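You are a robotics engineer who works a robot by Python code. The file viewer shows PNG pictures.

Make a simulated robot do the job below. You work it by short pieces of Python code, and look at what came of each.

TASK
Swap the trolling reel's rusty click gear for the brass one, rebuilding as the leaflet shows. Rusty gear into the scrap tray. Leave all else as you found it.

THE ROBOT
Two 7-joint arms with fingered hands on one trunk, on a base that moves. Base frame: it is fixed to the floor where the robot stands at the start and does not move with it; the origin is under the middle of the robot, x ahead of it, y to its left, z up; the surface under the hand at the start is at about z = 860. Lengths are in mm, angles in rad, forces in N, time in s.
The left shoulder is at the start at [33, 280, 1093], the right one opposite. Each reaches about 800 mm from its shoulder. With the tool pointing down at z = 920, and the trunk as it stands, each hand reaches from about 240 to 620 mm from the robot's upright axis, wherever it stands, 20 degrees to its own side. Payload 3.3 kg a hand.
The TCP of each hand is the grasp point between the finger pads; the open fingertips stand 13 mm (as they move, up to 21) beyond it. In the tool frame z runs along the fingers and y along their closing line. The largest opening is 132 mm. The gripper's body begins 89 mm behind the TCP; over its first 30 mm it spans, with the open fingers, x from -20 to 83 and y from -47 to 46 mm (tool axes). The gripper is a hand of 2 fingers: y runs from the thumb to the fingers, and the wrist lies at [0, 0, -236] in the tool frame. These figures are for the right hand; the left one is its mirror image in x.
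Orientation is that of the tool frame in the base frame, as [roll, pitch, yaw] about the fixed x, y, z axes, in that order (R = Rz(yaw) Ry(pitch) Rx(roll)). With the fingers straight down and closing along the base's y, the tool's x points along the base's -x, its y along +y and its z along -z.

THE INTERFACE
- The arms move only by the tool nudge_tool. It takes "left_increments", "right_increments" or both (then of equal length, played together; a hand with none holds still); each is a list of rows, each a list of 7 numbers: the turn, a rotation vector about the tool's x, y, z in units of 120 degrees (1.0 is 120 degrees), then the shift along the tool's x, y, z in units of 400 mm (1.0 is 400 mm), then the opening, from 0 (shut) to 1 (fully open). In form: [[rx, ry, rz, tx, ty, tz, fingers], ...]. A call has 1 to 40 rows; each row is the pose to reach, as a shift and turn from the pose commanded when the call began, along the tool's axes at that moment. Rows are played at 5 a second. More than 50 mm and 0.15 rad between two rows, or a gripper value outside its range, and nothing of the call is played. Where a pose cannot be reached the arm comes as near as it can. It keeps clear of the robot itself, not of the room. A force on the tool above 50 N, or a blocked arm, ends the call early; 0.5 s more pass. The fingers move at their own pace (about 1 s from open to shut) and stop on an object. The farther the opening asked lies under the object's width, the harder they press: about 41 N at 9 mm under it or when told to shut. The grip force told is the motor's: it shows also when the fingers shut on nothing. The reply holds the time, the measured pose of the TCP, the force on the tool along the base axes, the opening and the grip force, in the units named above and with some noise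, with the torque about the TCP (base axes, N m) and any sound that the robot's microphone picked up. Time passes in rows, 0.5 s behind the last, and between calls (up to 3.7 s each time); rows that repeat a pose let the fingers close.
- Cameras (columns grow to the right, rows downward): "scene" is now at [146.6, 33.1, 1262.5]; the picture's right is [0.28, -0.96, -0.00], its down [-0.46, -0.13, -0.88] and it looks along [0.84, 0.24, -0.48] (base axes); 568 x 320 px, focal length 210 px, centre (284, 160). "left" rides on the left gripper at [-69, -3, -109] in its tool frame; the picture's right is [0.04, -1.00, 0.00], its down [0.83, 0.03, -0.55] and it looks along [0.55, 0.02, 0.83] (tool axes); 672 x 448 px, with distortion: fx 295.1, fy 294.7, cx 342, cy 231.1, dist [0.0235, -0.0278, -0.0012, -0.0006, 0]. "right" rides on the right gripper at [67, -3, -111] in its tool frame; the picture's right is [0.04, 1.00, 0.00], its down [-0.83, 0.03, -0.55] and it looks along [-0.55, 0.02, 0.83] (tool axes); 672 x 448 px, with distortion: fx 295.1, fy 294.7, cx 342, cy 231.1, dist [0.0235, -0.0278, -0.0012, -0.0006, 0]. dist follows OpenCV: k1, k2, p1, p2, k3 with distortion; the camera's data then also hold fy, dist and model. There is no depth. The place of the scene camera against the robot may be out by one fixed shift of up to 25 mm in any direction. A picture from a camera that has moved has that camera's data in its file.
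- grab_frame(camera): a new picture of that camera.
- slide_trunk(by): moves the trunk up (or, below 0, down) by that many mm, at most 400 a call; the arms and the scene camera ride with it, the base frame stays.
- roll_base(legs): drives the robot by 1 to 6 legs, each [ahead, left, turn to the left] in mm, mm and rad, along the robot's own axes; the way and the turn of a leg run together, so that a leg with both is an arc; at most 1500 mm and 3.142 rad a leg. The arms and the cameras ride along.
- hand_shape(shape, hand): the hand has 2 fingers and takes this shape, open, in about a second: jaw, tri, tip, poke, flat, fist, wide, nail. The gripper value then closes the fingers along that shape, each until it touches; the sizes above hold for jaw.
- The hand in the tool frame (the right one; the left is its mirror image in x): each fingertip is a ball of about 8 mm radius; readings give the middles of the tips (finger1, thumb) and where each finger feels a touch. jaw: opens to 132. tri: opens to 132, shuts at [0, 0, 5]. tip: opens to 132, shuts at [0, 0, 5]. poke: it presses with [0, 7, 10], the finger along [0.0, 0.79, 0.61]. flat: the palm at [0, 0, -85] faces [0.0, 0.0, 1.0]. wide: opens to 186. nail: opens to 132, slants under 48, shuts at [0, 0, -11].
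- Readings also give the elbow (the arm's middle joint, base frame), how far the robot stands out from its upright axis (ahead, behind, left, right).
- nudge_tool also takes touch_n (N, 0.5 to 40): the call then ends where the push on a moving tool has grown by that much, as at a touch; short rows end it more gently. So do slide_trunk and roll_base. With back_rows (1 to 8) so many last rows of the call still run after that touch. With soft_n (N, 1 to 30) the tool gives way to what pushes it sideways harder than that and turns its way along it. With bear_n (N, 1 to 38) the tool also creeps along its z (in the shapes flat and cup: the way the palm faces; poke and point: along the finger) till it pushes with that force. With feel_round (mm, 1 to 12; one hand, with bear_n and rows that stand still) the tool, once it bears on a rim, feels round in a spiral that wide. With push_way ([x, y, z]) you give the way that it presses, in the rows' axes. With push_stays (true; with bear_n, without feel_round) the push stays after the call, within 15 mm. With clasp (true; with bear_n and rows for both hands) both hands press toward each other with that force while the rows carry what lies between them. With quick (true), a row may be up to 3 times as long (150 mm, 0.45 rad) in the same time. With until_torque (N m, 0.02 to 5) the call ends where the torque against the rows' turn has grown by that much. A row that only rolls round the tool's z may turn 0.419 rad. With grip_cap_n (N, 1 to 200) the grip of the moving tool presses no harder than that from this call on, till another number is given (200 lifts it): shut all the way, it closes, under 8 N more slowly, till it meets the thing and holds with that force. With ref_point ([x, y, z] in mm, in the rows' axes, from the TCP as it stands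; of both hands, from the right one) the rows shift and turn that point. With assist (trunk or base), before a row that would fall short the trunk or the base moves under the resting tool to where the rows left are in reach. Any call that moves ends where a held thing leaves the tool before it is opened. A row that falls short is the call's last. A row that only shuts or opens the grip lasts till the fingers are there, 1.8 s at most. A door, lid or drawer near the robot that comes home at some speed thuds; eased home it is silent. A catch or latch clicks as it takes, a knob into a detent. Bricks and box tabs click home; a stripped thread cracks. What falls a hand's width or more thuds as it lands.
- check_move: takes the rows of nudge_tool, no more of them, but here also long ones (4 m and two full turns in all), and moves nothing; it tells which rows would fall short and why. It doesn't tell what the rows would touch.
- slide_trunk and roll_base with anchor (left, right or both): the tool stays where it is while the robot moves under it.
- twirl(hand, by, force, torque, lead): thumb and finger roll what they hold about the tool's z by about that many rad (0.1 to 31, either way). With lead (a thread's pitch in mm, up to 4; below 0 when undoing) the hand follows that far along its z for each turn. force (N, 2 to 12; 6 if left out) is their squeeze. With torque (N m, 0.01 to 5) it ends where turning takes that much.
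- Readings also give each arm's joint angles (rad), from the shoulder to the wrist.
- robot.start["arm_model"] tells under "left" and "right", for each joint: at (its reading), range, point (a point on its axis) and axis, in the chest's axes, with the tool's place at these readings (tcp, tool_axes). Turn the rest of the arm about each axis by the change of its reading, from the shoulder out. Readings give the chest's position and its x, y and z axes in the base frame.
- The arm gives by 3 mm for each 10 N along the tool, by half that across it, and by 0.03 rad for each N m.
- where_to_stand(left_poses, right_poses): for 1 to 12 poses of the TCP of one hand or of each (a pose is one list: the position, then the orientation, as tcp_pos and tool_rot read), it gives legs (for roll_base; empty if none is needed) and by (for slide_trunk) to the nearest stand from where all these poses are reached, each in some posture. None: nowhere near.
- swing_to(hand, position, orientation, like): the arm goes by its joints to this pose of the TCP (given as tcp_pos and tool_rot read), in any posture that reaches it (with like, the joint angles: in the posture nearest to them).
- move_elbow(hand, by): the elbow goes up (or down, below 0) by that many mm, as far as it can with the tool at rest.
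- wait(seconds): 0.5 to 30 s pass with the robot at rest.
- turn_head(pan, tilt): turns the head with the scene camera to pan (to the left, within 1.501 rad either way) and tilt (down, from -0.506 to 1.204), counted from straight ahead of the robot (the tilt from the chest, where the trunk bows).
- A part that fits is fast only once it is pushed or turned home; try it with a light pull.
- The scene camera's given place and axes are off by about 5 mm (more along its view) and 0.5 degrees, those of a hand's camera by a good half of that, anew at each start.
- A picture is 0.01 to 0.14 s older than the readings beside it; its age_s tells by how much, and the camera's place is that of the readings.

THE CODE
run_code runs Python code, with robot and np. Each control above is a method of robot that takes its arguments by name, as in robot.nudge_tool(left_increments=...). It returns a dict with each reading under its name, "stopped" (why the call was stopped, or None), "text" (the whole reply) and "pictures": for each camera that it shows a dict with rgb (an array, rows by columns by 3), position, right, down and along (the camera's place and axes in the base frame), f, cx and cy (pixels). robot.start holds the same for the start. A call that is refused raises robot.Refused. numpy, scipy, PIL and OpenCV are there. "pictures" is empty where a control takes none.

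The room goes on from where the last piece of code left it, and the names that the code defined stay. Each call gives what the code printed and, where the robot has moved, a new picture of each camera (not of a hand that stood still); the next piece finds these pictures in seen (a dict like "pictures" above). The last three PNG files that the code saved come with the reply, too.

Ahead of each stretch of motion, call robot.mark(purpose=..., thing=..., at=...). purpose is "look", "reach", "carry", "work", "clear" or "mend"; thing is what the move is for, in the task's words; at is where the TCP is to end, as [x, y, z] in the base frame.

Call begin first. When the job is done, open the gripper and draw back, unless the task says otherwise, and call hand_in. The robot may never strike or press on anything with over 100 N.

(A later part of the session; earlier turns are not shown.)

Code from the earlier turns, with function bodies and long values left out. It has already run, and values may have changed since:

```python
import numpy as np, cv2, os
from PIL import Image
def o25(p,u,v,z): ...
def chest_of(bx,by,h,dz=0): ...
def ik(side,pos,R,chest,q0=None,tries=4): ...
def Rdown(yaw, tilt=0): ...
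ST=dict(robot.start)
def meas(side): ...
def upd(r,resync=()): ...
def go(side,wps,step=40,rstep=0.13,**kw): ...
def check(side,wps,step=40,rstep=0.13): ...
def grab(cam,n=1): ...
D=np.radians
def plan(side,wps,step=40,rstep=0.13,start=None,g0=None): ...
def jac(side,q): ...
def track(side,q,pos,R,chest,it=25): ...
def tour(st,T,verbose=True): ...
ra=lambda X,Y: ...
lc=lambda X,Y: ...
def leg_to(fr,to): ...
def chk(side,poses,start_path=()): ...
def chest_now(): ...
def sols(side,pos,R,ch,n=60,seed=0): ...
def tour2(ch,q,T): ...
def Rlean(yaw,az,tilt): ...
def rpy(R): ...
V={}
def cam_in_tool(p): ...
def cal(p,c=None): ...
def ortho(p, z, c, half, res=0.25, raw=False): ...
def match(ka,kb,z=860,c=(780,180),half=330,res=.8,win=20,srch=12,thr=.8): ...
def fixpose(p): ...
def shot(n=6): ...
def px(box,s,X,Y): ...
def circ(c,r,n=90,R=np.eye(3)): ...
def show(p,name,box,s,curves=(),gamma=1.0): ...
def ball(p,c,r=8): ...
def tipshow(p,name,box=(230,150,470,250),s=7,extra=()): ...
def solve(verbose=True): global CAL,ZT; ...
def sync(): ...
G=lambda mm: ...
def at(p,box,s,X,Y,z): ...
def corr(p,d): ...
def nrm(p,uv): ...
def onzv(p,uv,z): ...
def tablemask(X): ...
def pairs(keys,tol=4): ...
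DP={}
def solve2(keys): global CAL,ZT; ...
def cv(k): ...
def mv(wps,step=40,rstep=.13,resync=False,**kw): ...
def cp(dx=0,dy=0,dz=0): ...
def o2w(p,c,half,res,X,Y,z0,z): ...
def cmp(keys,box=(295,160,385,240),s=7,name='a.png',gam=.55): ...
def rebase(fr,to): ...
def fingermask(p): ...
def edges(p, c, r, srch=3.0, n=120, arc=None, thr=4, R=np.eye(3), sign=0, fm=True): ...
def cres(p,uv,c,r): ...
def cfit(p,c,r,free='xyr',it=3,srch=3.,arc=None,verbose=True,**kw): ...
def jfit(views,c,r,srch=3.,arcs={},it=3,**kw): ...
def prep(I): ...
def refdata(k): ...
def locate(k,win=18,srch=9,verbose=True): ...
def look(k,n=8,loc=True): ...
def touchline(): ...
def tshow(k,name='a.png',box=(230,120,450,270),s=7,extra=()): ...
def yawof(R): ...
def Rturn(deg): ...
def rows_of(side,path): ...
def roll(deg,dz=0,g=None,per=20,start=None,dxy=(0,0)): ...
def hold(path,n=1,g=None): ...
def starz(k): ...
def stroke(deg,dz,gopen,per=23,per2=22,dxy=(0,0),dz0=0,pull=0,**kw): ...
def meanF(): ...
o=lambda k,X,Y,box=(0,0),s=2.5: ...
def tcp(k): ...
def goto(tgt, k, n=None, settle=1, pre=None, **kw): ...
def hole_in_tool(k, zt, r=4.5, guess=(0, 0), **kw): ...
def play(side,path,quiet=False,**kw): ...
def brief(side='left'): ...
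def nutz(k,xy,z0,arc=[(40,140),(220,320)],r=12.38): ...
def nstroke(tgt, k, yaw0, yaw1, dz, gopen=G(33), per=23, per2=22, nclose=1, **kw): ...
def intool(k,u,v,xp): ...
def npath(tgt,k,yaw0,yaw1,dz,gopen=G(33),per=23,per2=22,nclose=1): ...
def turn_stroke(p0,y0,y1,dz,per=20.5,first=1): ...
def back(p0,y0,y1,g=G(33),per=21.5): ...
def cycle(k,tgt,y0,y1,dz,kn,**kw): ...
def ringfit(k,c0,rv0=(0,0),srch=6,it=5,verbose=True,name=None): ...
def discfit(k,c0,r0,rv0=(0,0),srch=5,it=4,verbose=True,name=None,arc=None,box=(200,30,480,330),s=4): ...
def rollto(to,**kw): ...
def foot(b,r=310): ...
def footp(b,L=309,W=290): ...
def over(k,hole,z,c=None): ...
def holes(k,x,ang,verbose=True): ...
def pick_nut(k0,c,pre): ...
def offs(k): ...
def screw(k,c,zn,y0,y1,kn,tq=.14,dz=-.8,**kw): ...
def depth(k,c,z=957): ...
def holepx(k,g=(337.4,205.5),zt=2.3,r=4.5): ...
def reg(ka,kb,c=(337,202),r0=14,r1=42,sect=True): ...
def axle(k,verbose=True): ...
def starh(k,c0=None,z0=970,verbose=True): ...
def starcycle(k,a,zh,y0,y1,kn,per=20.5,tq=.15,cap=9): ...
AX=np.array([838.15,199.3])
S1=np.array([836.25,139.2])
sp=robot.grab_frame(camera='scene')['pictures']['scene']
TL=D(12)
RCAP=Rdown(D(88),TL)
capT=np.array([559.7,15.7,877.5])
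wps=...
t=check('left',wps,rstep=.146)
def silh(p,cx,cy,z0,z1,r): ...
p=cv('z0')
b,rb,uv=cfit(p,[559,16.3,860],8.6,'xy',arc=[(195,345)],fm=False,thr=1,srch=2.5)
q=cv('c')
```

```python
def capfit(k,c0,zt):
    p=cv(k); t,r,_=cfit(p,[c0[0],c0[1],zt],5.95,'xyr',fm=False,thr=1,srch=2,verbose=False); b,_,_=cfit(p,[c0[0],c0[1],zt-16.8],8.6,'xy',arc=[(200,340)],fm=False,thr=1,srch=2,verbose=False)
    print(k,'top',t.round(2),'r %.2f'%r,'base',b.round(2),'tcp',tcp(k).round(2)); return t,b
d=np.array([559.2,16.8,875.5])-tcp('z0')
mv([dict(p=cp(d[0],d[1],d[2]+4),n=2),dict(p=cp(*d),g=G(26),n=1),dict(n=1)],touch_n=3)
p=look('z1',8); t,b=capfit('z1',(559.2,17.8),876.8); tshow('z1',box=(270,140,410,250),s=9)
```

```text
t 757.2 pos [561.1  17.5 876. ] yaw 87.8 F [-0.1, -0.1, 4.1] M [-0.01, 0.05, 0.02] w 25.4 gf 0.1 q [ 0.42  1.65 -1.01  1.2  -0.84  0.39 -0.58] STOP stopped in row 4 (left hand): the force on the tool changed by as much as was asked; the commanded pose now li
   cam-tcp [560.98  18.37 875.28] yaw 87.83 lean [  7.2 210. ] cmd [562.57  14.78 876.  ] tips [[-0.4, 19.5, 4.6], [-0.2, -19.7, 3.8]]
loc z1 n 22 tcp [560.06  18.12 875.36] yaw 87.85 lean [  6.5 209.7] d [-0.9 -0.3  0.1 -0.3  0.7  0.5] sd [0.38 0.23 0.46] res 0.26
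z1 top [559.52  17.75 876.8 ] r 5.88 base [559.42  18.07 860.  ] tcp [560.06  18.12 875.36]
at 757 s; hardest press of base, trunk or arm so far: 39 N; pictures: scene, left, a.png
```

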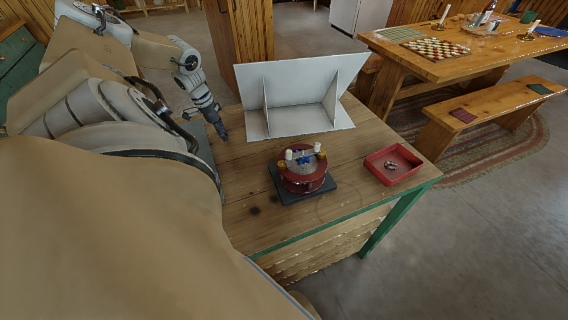

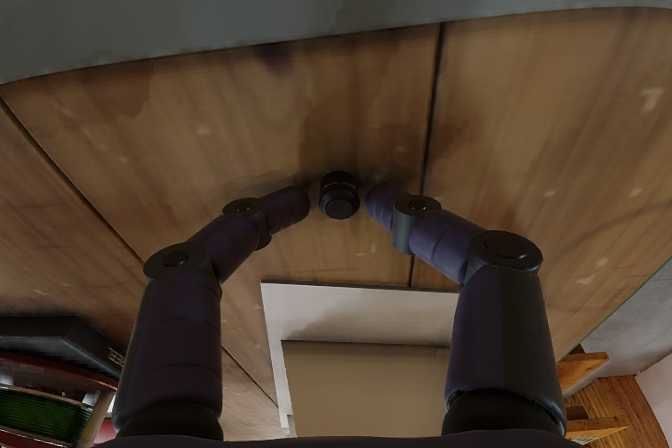

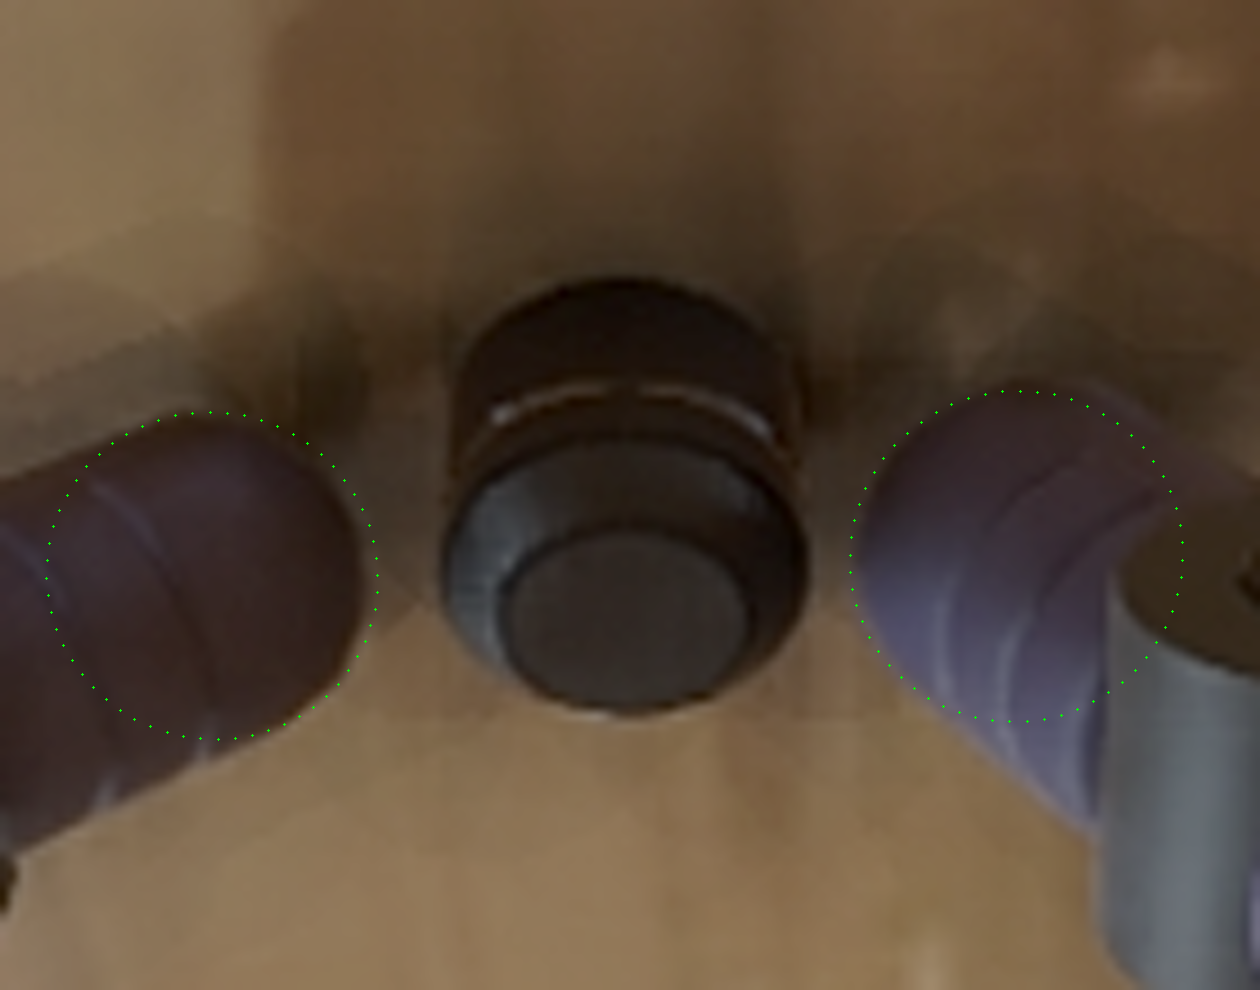

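```python
mv([dict(p=cp(-.6,-1.1,.7),n=1),dict(n=1)])
p=look('z2',8); t,b=capfit('z2',(559.4,17.9),876.8); d=np.r_[(t[:2]+b[:2])/2-[.04,1.04],876.2]-tcp('z2'); print(d)
if np.abs(d).max()<1.2:
    mv([dict(p=cp(*(d*[.7,.7,0])),g=0,n=1),dict(n=2)],grip_cap_n=6); touchline(); look('z3',8); capfit('z3',(559.4,17.9),876.8); tshow('z3',box=(270,140,410,250),s=9)
```

```text
t 758.8 pos [562.3  16.3 875.9] yaw 87.8 F [1.3, -0.1, 2.2] M [-0.01, -0.01, -0.01] w 28.5 gf 1.3 q [ 0.41  1.66 -1.02  1.21 -0.82  0.4  -0.56] 
   cam-tcp [560.76  15.63 874.34] yaw 87.86 lean [  6.4 207.4] cmd [561.97  13.68 876.7 ] tips [[-0.4, 21.4, 5.6], [-0.2, -22.1, 3.6]]
loc z2 n 23 tcp [560.66  15.93 875.7 ] yaw 87.87 lean [  6.7 207.2] d [-0.1  0.3  1.4 -0.3 -0.3  0.1] sd [0.4  0.27 0.5 ] res 0.19
z2 top [559.2  17.9 876.8] r 5.86 base [559.22  18.05 860.  ] tcp [560.66  15.93 875.7 ]
[-1.488  1.006  0.498]
at 759 s; hardest press of base, trunk or arm so far: 39 N; pictures: scene
```

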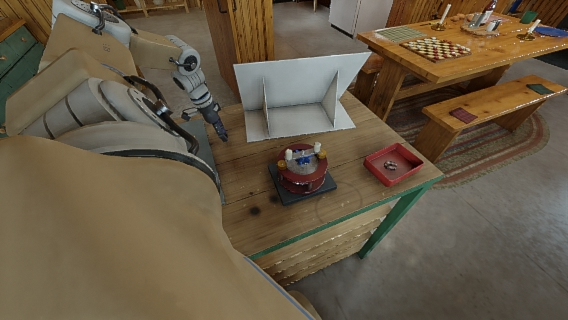

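```python
print(ST['text']); tshow('z2',box=(250,140,430,250),s=8)
```

```text
clock: 758.8
left_tcp_pos: [562.3, 16.3, 875.9]
left_tool_rot: [-3.14, -0.212, 1.533]
left_wrist_force: [1.3, -0.1, 2.2]
left_moment: [-0.01, -0.01, -0.01]
left_gripper_width: 28.5
left_finger_force: 1.3
left_shape: jaw
left_fingertips: [[-0.4, 21.4, 5.6], [-0.2, -22.1, 3.6]]
left_touch: [[-4.7, 20.7, 14.5], -]
left_joint angles: [0.414, 1.66, -1.021, 1.213, -0.819, 0.398, -0.562]
left_elbow: [725.2, -143.7, 1270.7]
right_tcp_pos: [1290.4, 373.7, 1205.8]
right_tool_rot: [-3.137, -0.008, -1.318]
right_wrist_force: [0.0, -0.9, 0.9]
right_moment: [-0.01, -0.01, 0.0]
right_gripper_width: 132.0
right_finger_force: 0.0
right_shape: jaw
right_fingertips: [[0.2, 74.4, 4.2], [-0.3, -73.7, 4.6]]
right_joint angles: [2.438, -0.066, -2.068, 1.199, -1.468, 0.983, 1.087]
right_elbow: [1461.3, 241.1, 1471.5]
left joints allow a turn about the tool's z of: [3.491, -3.491]
trunk travel left (down, up): [-543.0, 217.0]
robot x, y, heading: [1288.9, -38.8, 1.824]
stands out: [446.0, 305.0, 759.0, 336.0]
chest position: [1285.4, -32.7, 1261.8]
chest axes: [[-0.2486, 0.9685, -0.014], [-0.9686, -0.2487, -0.0027], [-0.0061, 0.0129, 0.9999]]
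head pan, tilt: [0.948, 0.848]
hardest press of base, trunk or arm so far: 39 N
stops so far: 1
at 759 s; hardest press of base, trunk or arm so far: 39 N; pictures: a.png
```

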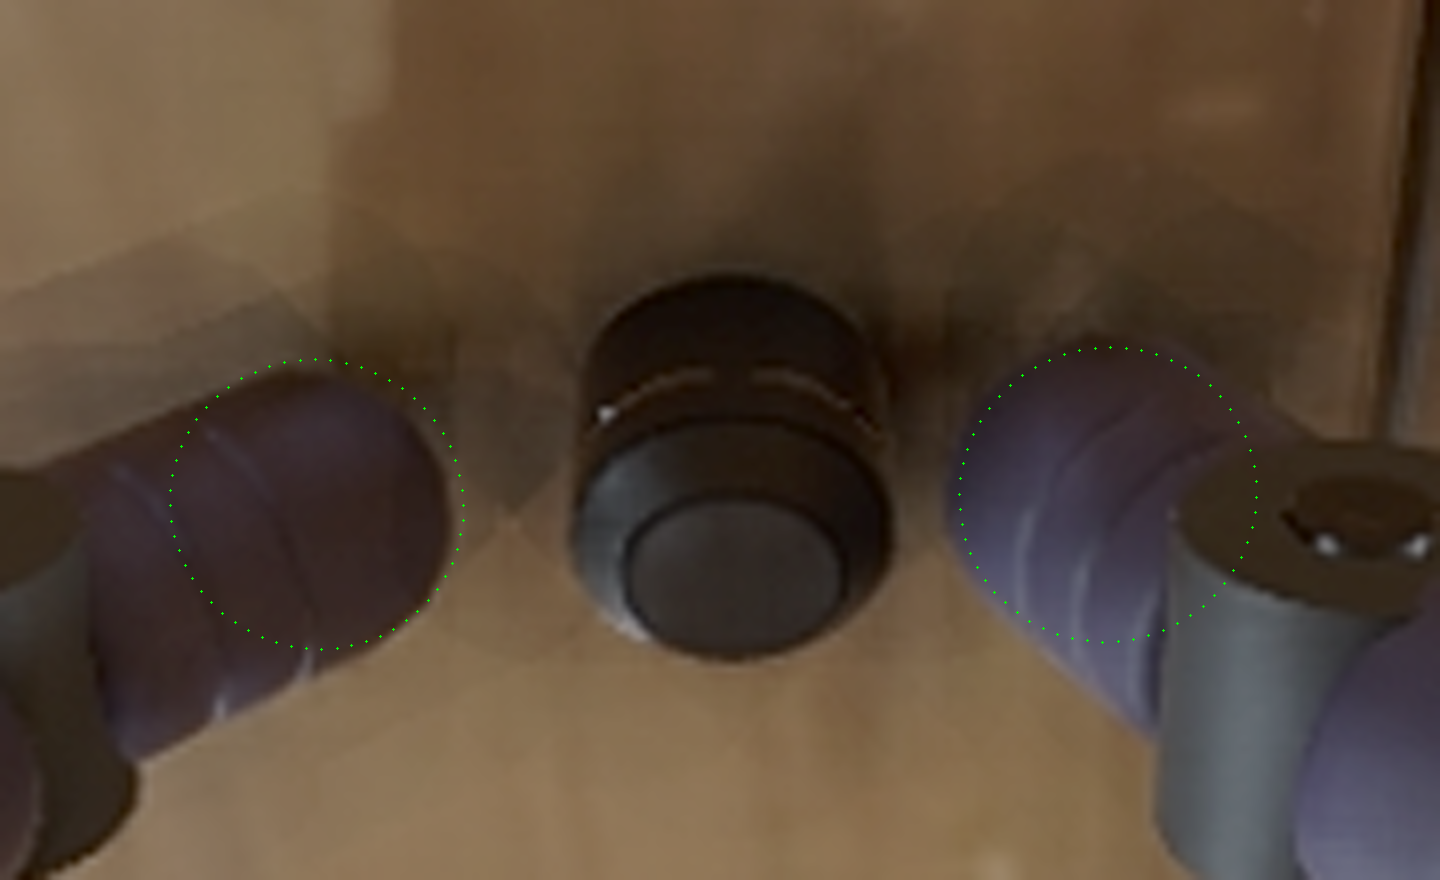

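```python
mv([dict(p=cp(-.8,.7,1.2),n=1),dict(n=1)]); touchline()
p=look('z3',8); t,b=capfit('z3',(559.3,17.9),876.8); d=np.r_[(t[:2]+b[:2])/2-[.04,1.04],876.7]-tcp('z3'); print(d)
if np.abs(d).max()<1.2:
    mv([dict(p=cp(*(d*[.7,.7,.5])),g=0,n=1),dict(n=2)],grip_cap_n=6); touchline(); look('z4',8); capfit('z4',(559.4,17.9),876.8); tshow('z4',box=(270,140,410,250),s=9)
```

```text
t 759.4 pos [560.5  16.6 875.2] yaw 87.8 F [0.1, -0.7, -0.4] M [-0.01, 0.01, 0.01] w 27.0 gf 0.1 q [ 0.42  1.66 -1.01  1.21 -0.83  0.4  -0.57] 
   cam-tcp [560.49  18.01 875.31] yaw 87.94 lean [  6.7 209.2] cmd [561.17  14.38 877.9 ] tips [[0.1, 21.2, 5.1], [-0.2, -22.1, 3.6]]
[]
loc z3 n 22 tcp [559.86  17.01 876.56] yaw 87.88 lean [  8.1 209.5] d [-0.6 -1.   1.2  0.3 -1.2 -1.2] sd [0.46 0.29 0.6 ] res 0.29
z3 top [559.58  17.59 876.8 ] r 5.83 base [559.45  17.94 860.  ] tcp [559.86  17.01 876.56]
[-0.39  -0.284  0.144]
t 760.7 pos [560.4  17.  875.4] yaw 87.8 F [0.4, 0.1, -0.2] M [-0.01, 0.02, 0.0] w 15.0 gf 5.5 q [ 0.42  1.66 -1.01  1.2  -0.84  0.4  -0.57] 
   | left_mean force: [0.13, -0.58, 0.08]
   cam-tcp [560.37  18.4  875.5 ] yaw 87.95 lean [  6.6 209.2] cmd [560.9   14.19 877.97] tips [[-0.7, 14.1, 5.5], [-0.1, -15.4, 3.5]]
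['left_touch: [[0.6, 8.0, 4.6], [-0.2, -9.6, 3.8]]']
loc z4 n 22 tcp [559.9   17.45 876.79] yaw 87.86 lean [  7.9 209.2] d [-0.5 -1.   1.3  0.1 -0.9 -1.8] sd [0.45 0.28 0.57] res 0.31
z4 top [559.18  18.66 876.8 ] r 5.83 base [558.97  18.82 860.  ] tcp [559.9   17.45 876.79]
at 761 s; hardest press of base, trunk or arm so far: 39 N; pictures: scene, left, a.png
```

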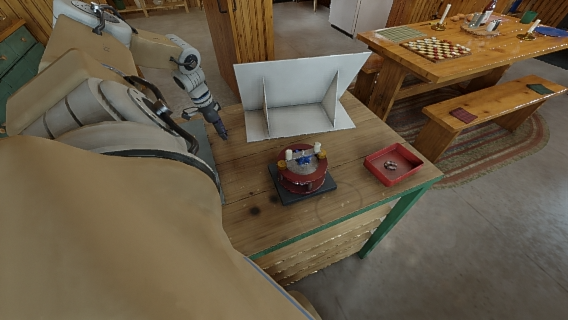

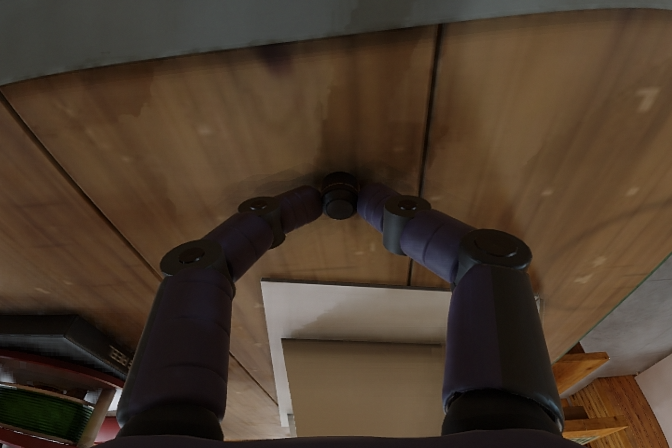

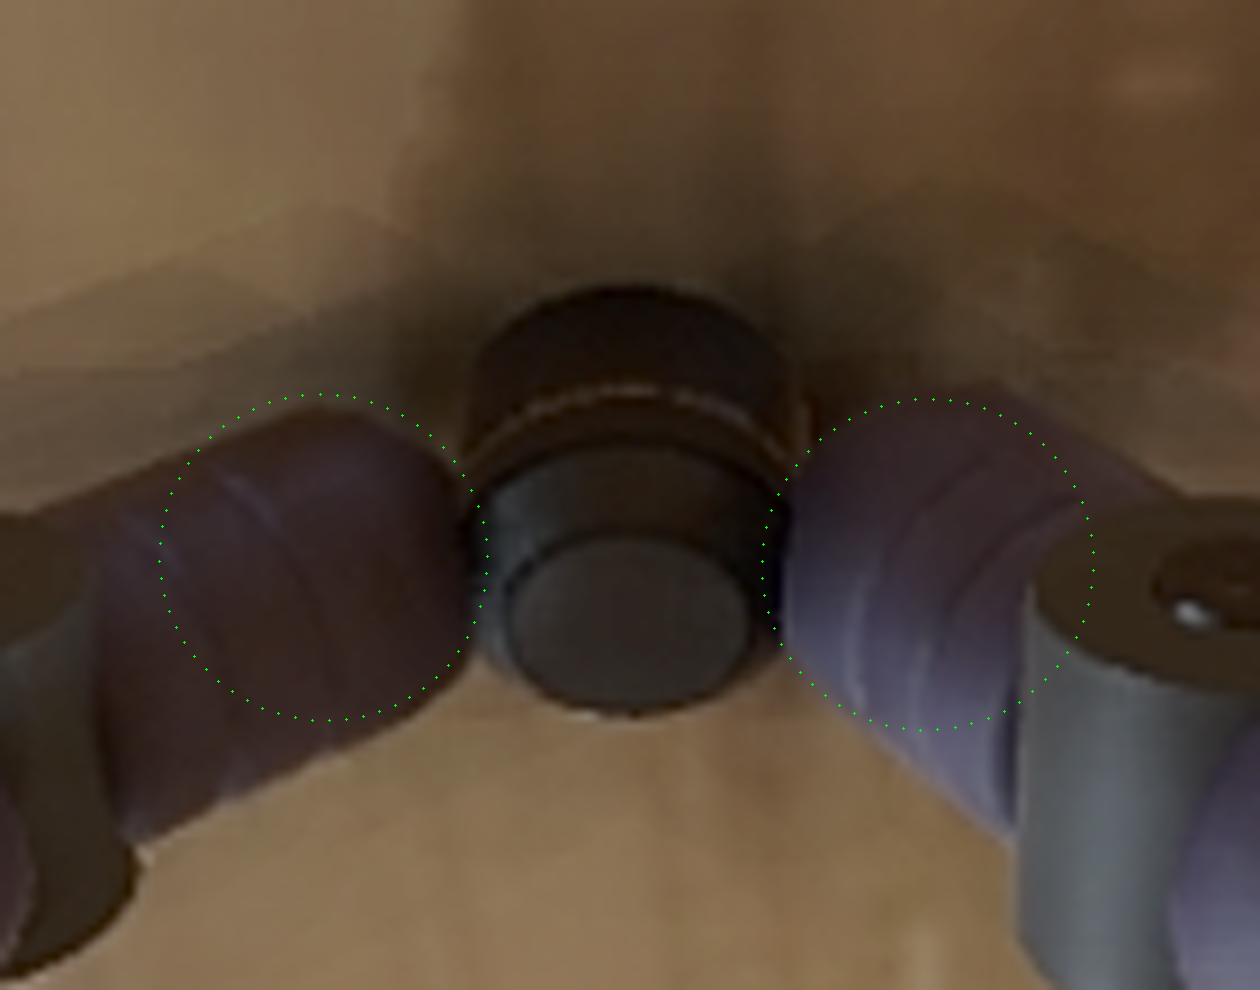

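```python
capoff=np.array([558.97,18.8,860])-tcp('z4'); print(capoff); Rz4=corr(V['z4'],DP['z4'])['R']; HC=Rz4.T@capoff
hv=np.r_[AX,989.5]-capoff
wps=[dict(p=cp(0,0,16),n=2),dict(p=[605,-8,935]),dict(p=[700,-5,980]),dict(p=[800,80,1024]),dict(p=[834,180,1026]),dict(p=[hv[0],hv[1],1020],n=1),dict(p=hv,n=3)]
t=check('left',wps)
if 'every row is in reach' in t:
    robot.mark(purpose='carry',thing='black cap',at=[hv[0],hv[1],992.4])
    mv(wps+[dict(n=1)],step=35); touchline(); look('z5'); m=axle('z5'); t5=tcp('z5'); print(over('z5',HC,1005,m)-t5)
    capfit('z5',t5[:2]+capoff[:2],t5[2]); cmp(['z4','z5'],box=(290,150,390,240),s=8)
```

```text
[ -0.927   1.354 -16.79 ]
every row is in reach
left fingertips at the last pose, as now bent (base frame): [[853.0, 200.0, 1000.0], [823.0, 201.0, 1001.0]]
t 765.7 pos [ 838.   198.4 1005.4] yaw 87.8 F [-0.1, 0.4, 0.4] M [-0.02, -0.03, -0.02] w 14.6 gf 6.4 q [-0.54  2.2   0.35  2.26 -0.86  0.08  0.77] 
   cam-tcp [ 838.63  198.84 1005.16] yaw 87.85 lean [  8.9 210.8] cmd [ 839.08  197.95 1006.29] tips [[-0.7, 14.1, 5.5], [0.2, -14.4, 4.0]]
['left_touch: [[0.3, 7.9, 5.6], [0.1, -9.0, 3.5]]']
loc z5 n 33 tcp [ 837.92  198.89 1005.34] yaw 87.86 lean [  8.7 210.5] d [-0.7  0.   0.2 -0.2  0.1  0.1] sd [0.38 0.27 0.26] res 0.21
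nuts [835.84 139.33] [840.12 261.15] mid [837.98 200.24] ring [838.65 198.6 ] [838.72 198.63] line 88.0
[ 0.974 -0.03  -0.338]
z5 top [ 837.68  200.3  1005.34] r 5.87 base [837.48 200.46 988.54] tcp [ 837.92  198.89 1005.34]
at 766 s; hardest press of base, trunk or arm so far: 39 N; pictures: scene, left, a.png
```

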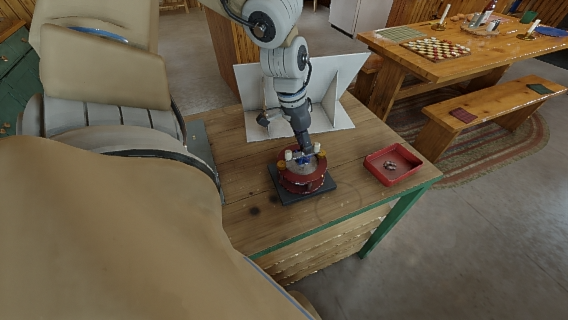

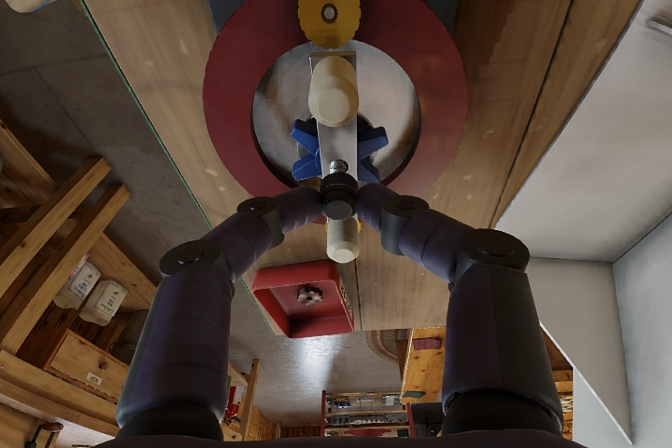

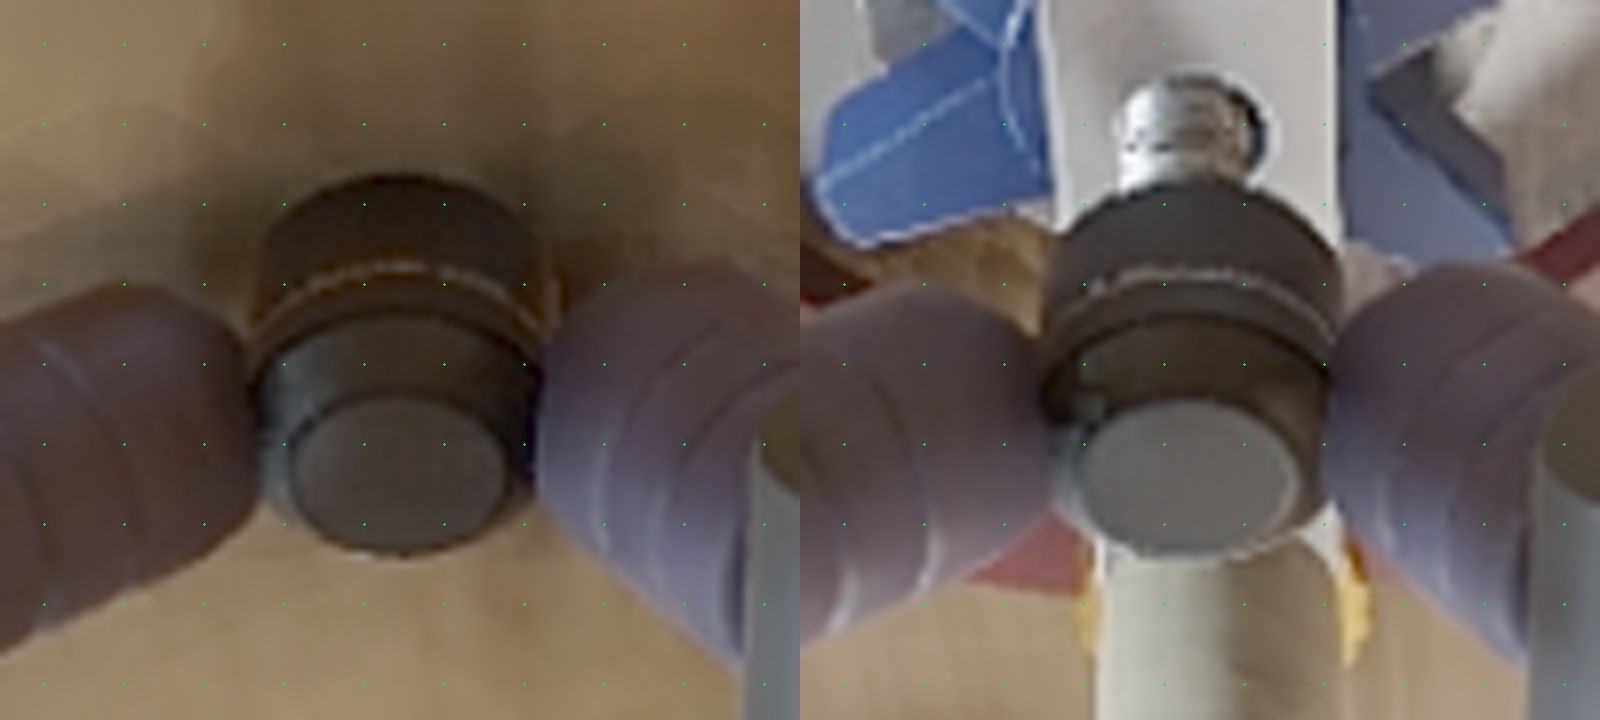

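```python
mv([dict(p=cp(.3,-.95,-.8),n=1),dict(n=1)]); look('z6'); t6=tcp('z6'); tt,bb=capfit('z6',t6[:2]+[-.4,1.5],t6[2]); p=cv('z6')
a_,_,_=cfit(p,[*S1,956.9],12.38,'xy',verbose=False); ro,_,_=cfit(p,[*AX,943.7],71.95,'xy',verbose=False)
m=np.array([837.76,199.52])+((a_[:2]-[835.78,139.42])+(ro[:2]-[838.69,198.56]))/2; d=m-bb[:2]; print(m,d)
if np.hypot(*d)<.9:
    mv([dict(p=cp(d[0]*.7,d[1]*.7,-1),n=1),dict(p=cp(d[0]*.7,d[1]*.7,992.4-t6[2]),step=1.5),dict(n=1)],touch_n=3); touchline()
    look('z7'); t7=tcp('z7'); capfit('z7',m,t7[2]); cmp(['z6','z7'],box=(290,150,390,240),s=8); print([l for l in ST['text'].split('\n') if 'heard' in l])
```

```text
t 766.2 pos [ 838.   197.1 1003.6] yaw 87.8 F [0.2, 0.8, -0.7] M [0.01, -0.01, 0.01] w 14.6 gf 5.5 q [-0.54  2.19  0.35  2.26 -0.86  0.08  0.76] 
   cam-tcp [ 838.83  197.34 1004.85] yaw 87.79 lean [  7.3 210.7] cmd [ 839.38  197.   1005.49] tips [[-0.7, 14.1, 5.5], [0.2, -14.4, 4.0]]
loc z6 n 33 tcp [ 837.93  198.24 1004.41] yaw 87.84 lean [  7.2 210.5] d [-0.9  0.9 -0.4 -0.3 -0.1  0.8] sd [0.39 0.27 0.26] res 0.17
z6 top [ 837.71  199.71 1004.41] r 5.90 base [837.46 199.81 987.61] tcp [ 837.93  198.24 1004.41]
[837.96  199.551] [ 0.502 -0.262]
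t 768.5 pos [839.4 196.8 991.5] yaw 87.8 F [-0.9, 0.6, -0.7] M [-0.01, 0.01, 0.03] w 14.7 gf 6.1 q [-0.58  2.2   0.35  2.26 -0.84  0.04  0.76] 
   cam-tcp [839.97 198.63 991.35] yaw 87.79 lean [  7.6 209.7] cmd [839.73 196.81 993.48] tips [[-0.7, 14.1, 5.5], [0.2, -14.4, 4.0]]
['left_touch: [[0.2, 7.9, 5.1], [0.0, -8.7, 3.5]]']
loc z7 n 25 tcp [839.03 198.53 992.36] yaw 87.81 lean [  7.2 209.8] d [-0.9 -0.1  1.   0.2  0.3  0.5] sd [0.42 0.26 0.42] res 0.19
z7 top [838.77 199.87 992.36] r 5.84 base [838.35 200.18 975.56] tcp [839.03 198.53 992.36]
[]
at 768 s; hardest press of base, trunk or arm so far: 39 N; pictures: scene, left, a.png
```

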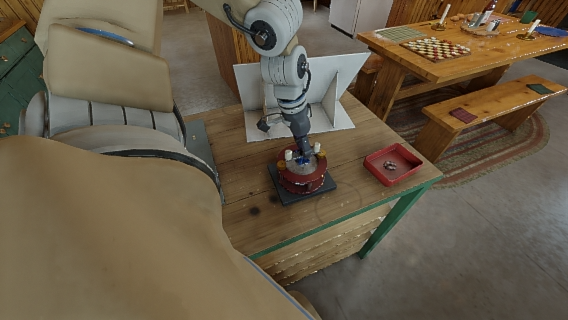

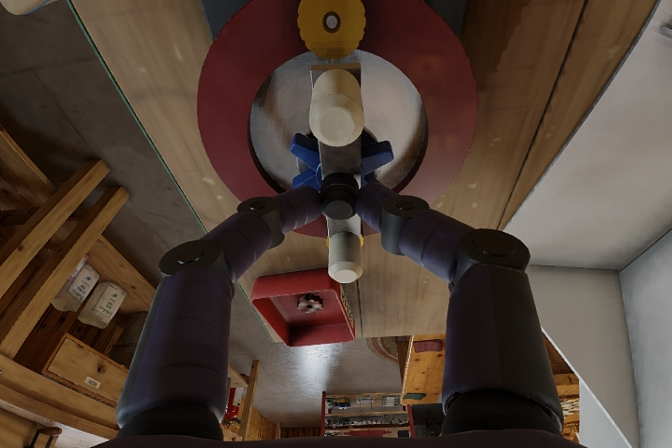

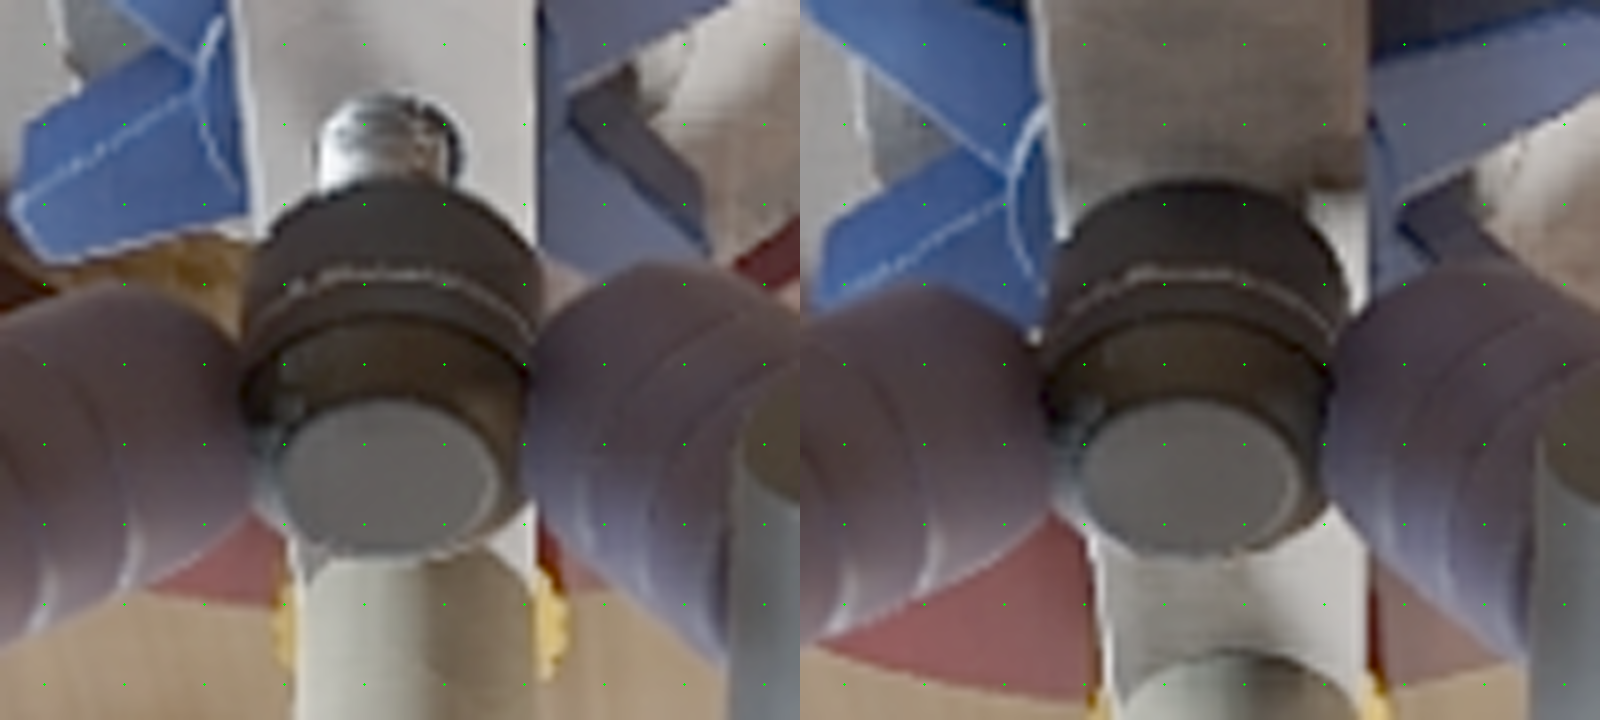

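```python
robot.mark(purpose='work',thing='black cap',at=[838.8,198.4,990.5])
r=mv([dict(p=cp(-.3,-.1,0),n=1),dict(n=1)],grip_cap_n=22); touchline()
r=mv([dict(p=cp(0,0,-7),step=1.0),dict(n=1)],touch_n=16); touchline(); print(r.get('heard'),[l for l in r['text'].split('\n') if 'heard' in l or 'click' in l])
look('z8'); t8=tcp('z8'); capfit('z8',m,t8[2]); cmp(['z7','z8'],box=(290,150,390,240),s=8)
```

```text
t 769.2 pos [838.9 196.7 992.4] yaw 87.8 F [-0.1, 0.1, -0.5] M [0.0, 0.0, 0.01] w 14.2 gf 21.5 q [-0.58  2.19  0.35  2.26 -0.84  0.04  0.76] 
   cam-tcp [839.68 196.97 992.09] yaw 87.87 lean [  9.6 209.9] cmd [839.43 196.71 993.48] tips [[0.2, 12.9, 5.1], [0.2, -14.4, 4.0]]
['left_touch: [[0.0, 8.3, 4.2], [-0.6, -9.9, 3.6]]']
t 771.0 pos [839.4 199.  989.6] yaw 87.7 F [-0.5, -3.7, 12.6] M [-0.03, 0.0, -0.01] w 14.9 gf 21.8 q [-0.6   2.2   0.35  2.24 -0.83  0.03  0.75] 
   | heard: snap
   cam-tcp [838.51 198.7  989.81] yaw 87.89 lean [  8.1 211.4] cmd [839.43 196.71 986.48] tips [[0.2, 12.9, 5.1], [0.3, -14.5, 2.2]]
['left_touch: [[0.1, 7.3, 3.5], [-0.2, -8.7, 3.5]]']
snap ['heard: snap']
loc z8 n 27 tcp [838.42 198.96 990.14] yaw 87.76 lean [  7.3 212.1] d [-0.1  0.3  0.3  0.7  1.3 -2.1] sd [0.45 0.26 0.4 ] res 0.22
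z8 top [838.27 201.7  990.14] r 5.89 base [837.61 198.68 973.34] tcp [838.42 198.96 990.14]
at 771 s; hardest press of base, trunk or arm so far: 39 N; pictures: scene, a.png
```

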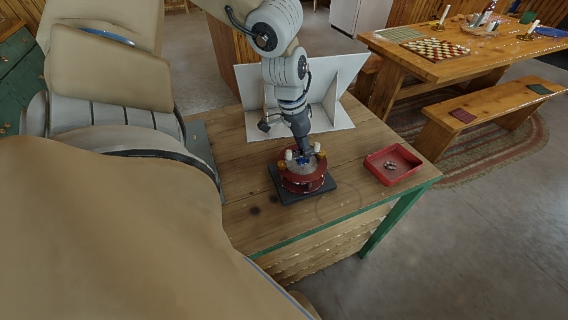

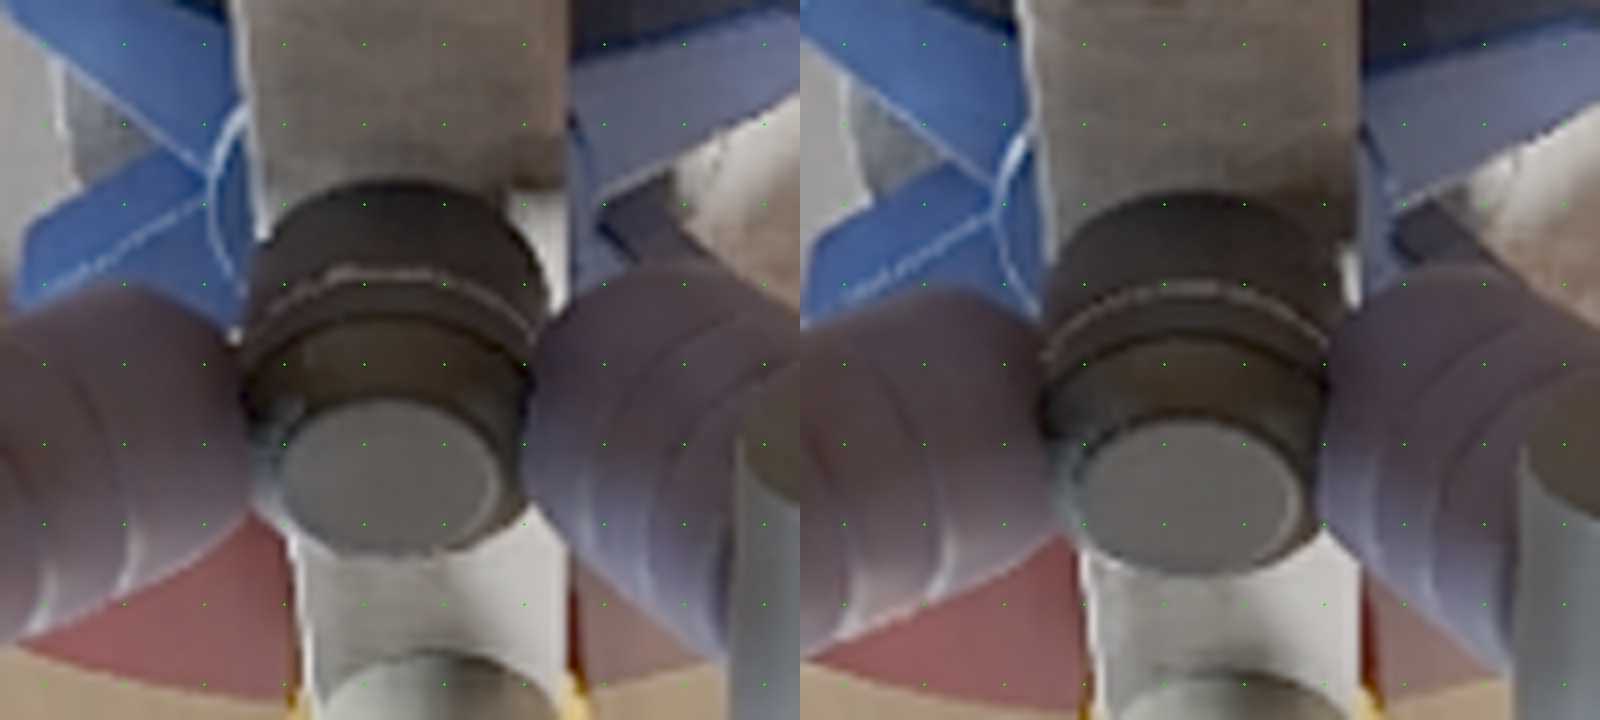

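```python
r=mv([dict(p=cp(0,.5,4),n=2),dict(p=cp(0,.6,6.2),n=2),dict(n=3)]); touchline(); print(r.get('heard'))
look('z9'); t9=tcp('z9'); capfit('z9',m,992.3); cmp(['z8','z9'],box=(290,150,390,240),s=8)
```

```text
t 772.5 pos [838.2 198.1 991.2] yaw 87.8 F [1.2, -0.5, 0.4] M [-0.07, -0.05, 0.02] w 14.6 gf 22.3 q [-0.59  2.19  0.35  2.25 -0.83  0.04  0.76] 
   | left_mean force: [0.81, -1.91, -0.08]
   cam-tcp [838.82 199.03 990.46] yaw 87.87 lean [  9.9 209.6] cmd [839.43 197.31 992.68] tips [[0.2, 12.9, 5.1], [0.3, -14.5, 2.2]]
['left_touch: [[-0.2, 8.5, 5.1], [-0.2, -8.9, 3.0]]']
None
loc z9 n 26 tcp [838.47 198.6  991.36] yaw 87.86 lean [  9.3 209.8] d [-0.3 -0.4  0.9  0.2  0.6 -0.1] sd [0.41 0.25 0.4 ] res 0.15
z9 top [838.1  199.56 992.3 ] r 5.84 base [837.97 199.66 975.5 ] tcp [838.47 198.6  991.36]
at 773 s; hardest press of base, trunk or arm so far: 39 N; pictures: scene, a.png
```

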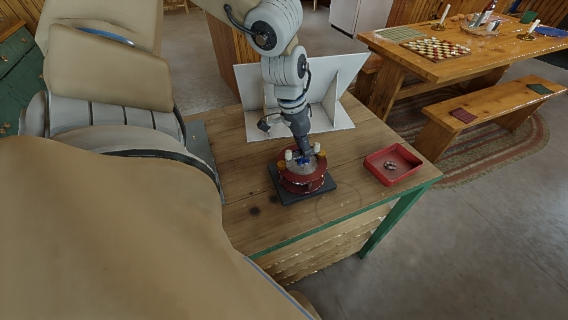

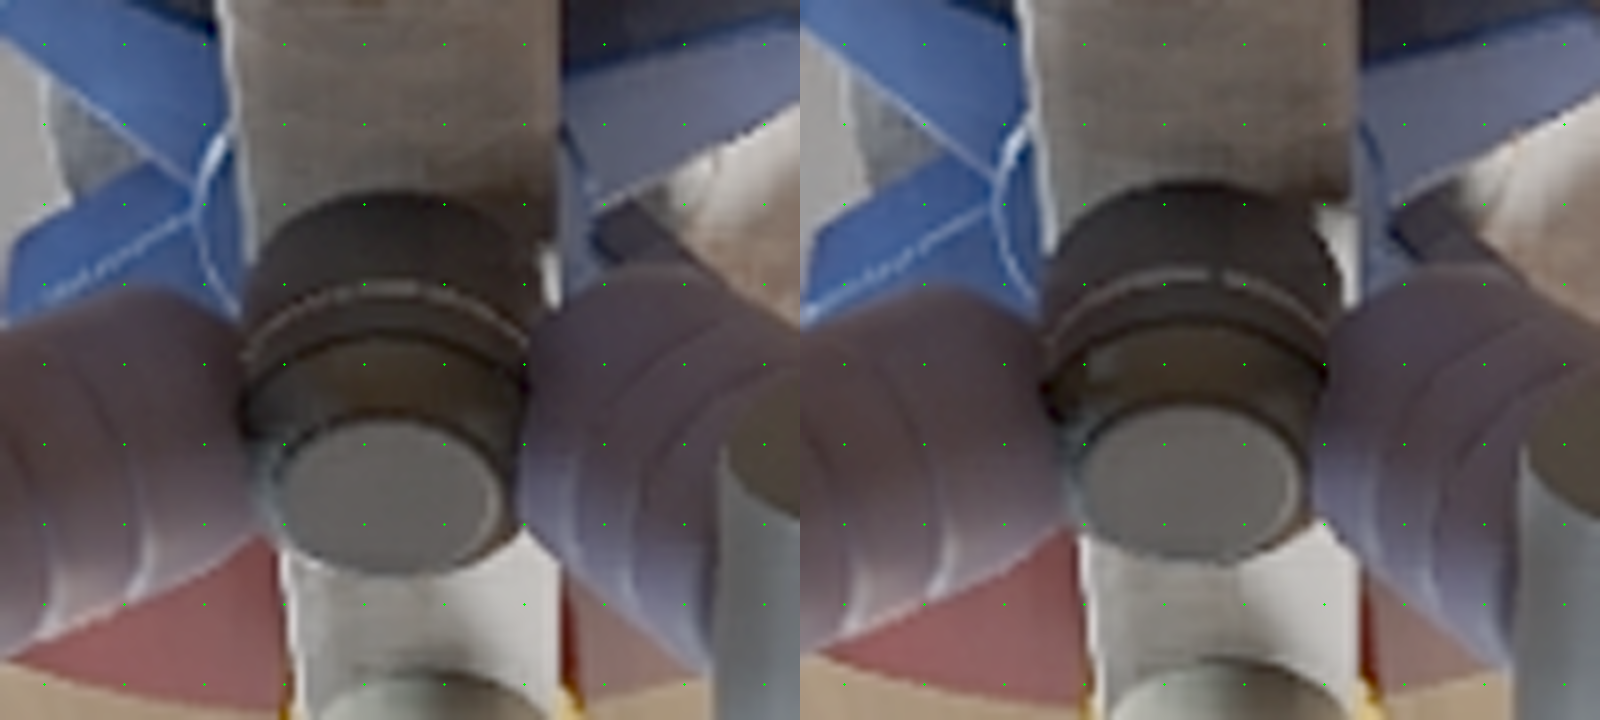

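```python
r=mv([dict(p=cp(0,.4,1.6),n=2),dict(n=3)]); touchline(); print(r.get('heard'))
look('z10'); capfit('z10',m,992.3)
```

```text
t 773.6 pos [838.1 198.2 991.6] yaw 87.8 F [1.7, -1.6, -3.5] M [-0.01, -0.04, -0.01] w 14.5 gf 22.4 q [-0.59  2.2   0.35  2.25 -0.83  0.04  0.76] 
   | left_mean force: [1.82, -2.0, -3.07]
   cam-tcp [838.75 199.08 990.81] yaw 87.88 lean [ 10.2 209. ] cmd [839.43 197.71 994.28] tips [[0.2, 12.9, 5.1], [0.3, -14.5, 2.2]]
['left_touch: [[-0.4, 8.8, 5.2], [-0.1, -9.3, 3.1]]']
None
loc z10 n 26 tcp [838.39 198.63 991.75] yaw 87.86 lean [  9.6 209.3] d [-0.4 -0.5  0.9  0.3  0.6 -0.1] sd [0.41 0.25 0.4 ] res 0.15
z10 top [838.11 199.57 992.3 ] r 5.84 base [837.99 199.73 975.5 ] tcp [838.39 198.63 991.75]
at 774 s; hardest press of base, trunk or arm so far: 39 N; pictures: scene
```

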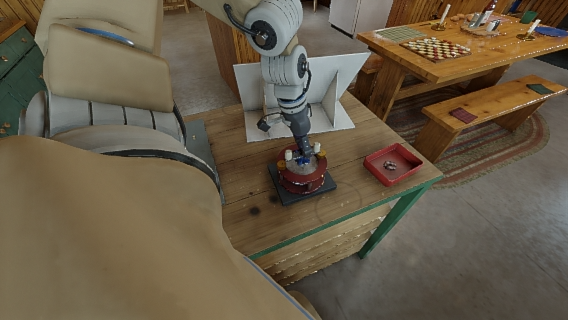

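```python
wps=[dict(g=G(36),n=1),dict(p=cp(0,0,30),n=1,g=G(50)),dict(p=[838,180,1075],g=G(100),R=Rdown(D(89),D(6))),dict(p=[838,150,1130],R=Rdown(D(90)),g=1)]
t=check('left',wps)
if 'every row is in reach' in t:
    robot.mark(purpose='clear',thing='trolling reel',at=[838,150,1130])
    r=mv(wps+[dict(n=1)]); print(r.get('heard'))
    p=look('end',8)
    Image.fromarray(np.hstack([show(V[k],None,(220,40,460,330),3,[],.7) for k in ['a','end']])).save('a.png')
    sp=robot.grab_frame(camera='scene')['pictures']['scene']; show(sp,'b.png',(170,90,440,230),6,gamma=.8)
```

```text
every row is in reach
left fingertips at the last pose, as now bent (base frame): [[851.0, 151.0, 1124.0], [824.0, 151.0, 1126.0]]
t 777.1 pos [ 837.6  150.8 1129.6] yaw 89.7 F [-0.1, 0.9, -0.3] M [0.03, 0.02, 0.02] w 130.2 gf 0.1 q [-0.18  2.37  0.38  2.17 -1.13  0.67  0.74] 
   cam-tcp [ 837.72  151.45 1128.85] yaw 89.75 lean [1.7 4.4] cmd [ 838.  150. 1130.] tips [[-0.4, 73.7, 5.6], [-0.2, -74.1, 4.2]]
None
loc end n 105 tcp [ 836.92  150.94 1129.39] yaw 89.74 lean [1.  5.2] d [-0.8 -0.5  0.5  0.7  0.7 -0.3] sd [0.49 0.41 0.35] res 0.08
at 777 s; hardest press of base, trunk or arm so far: 39 N; pictures: scene, left, a.png, b.png
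```

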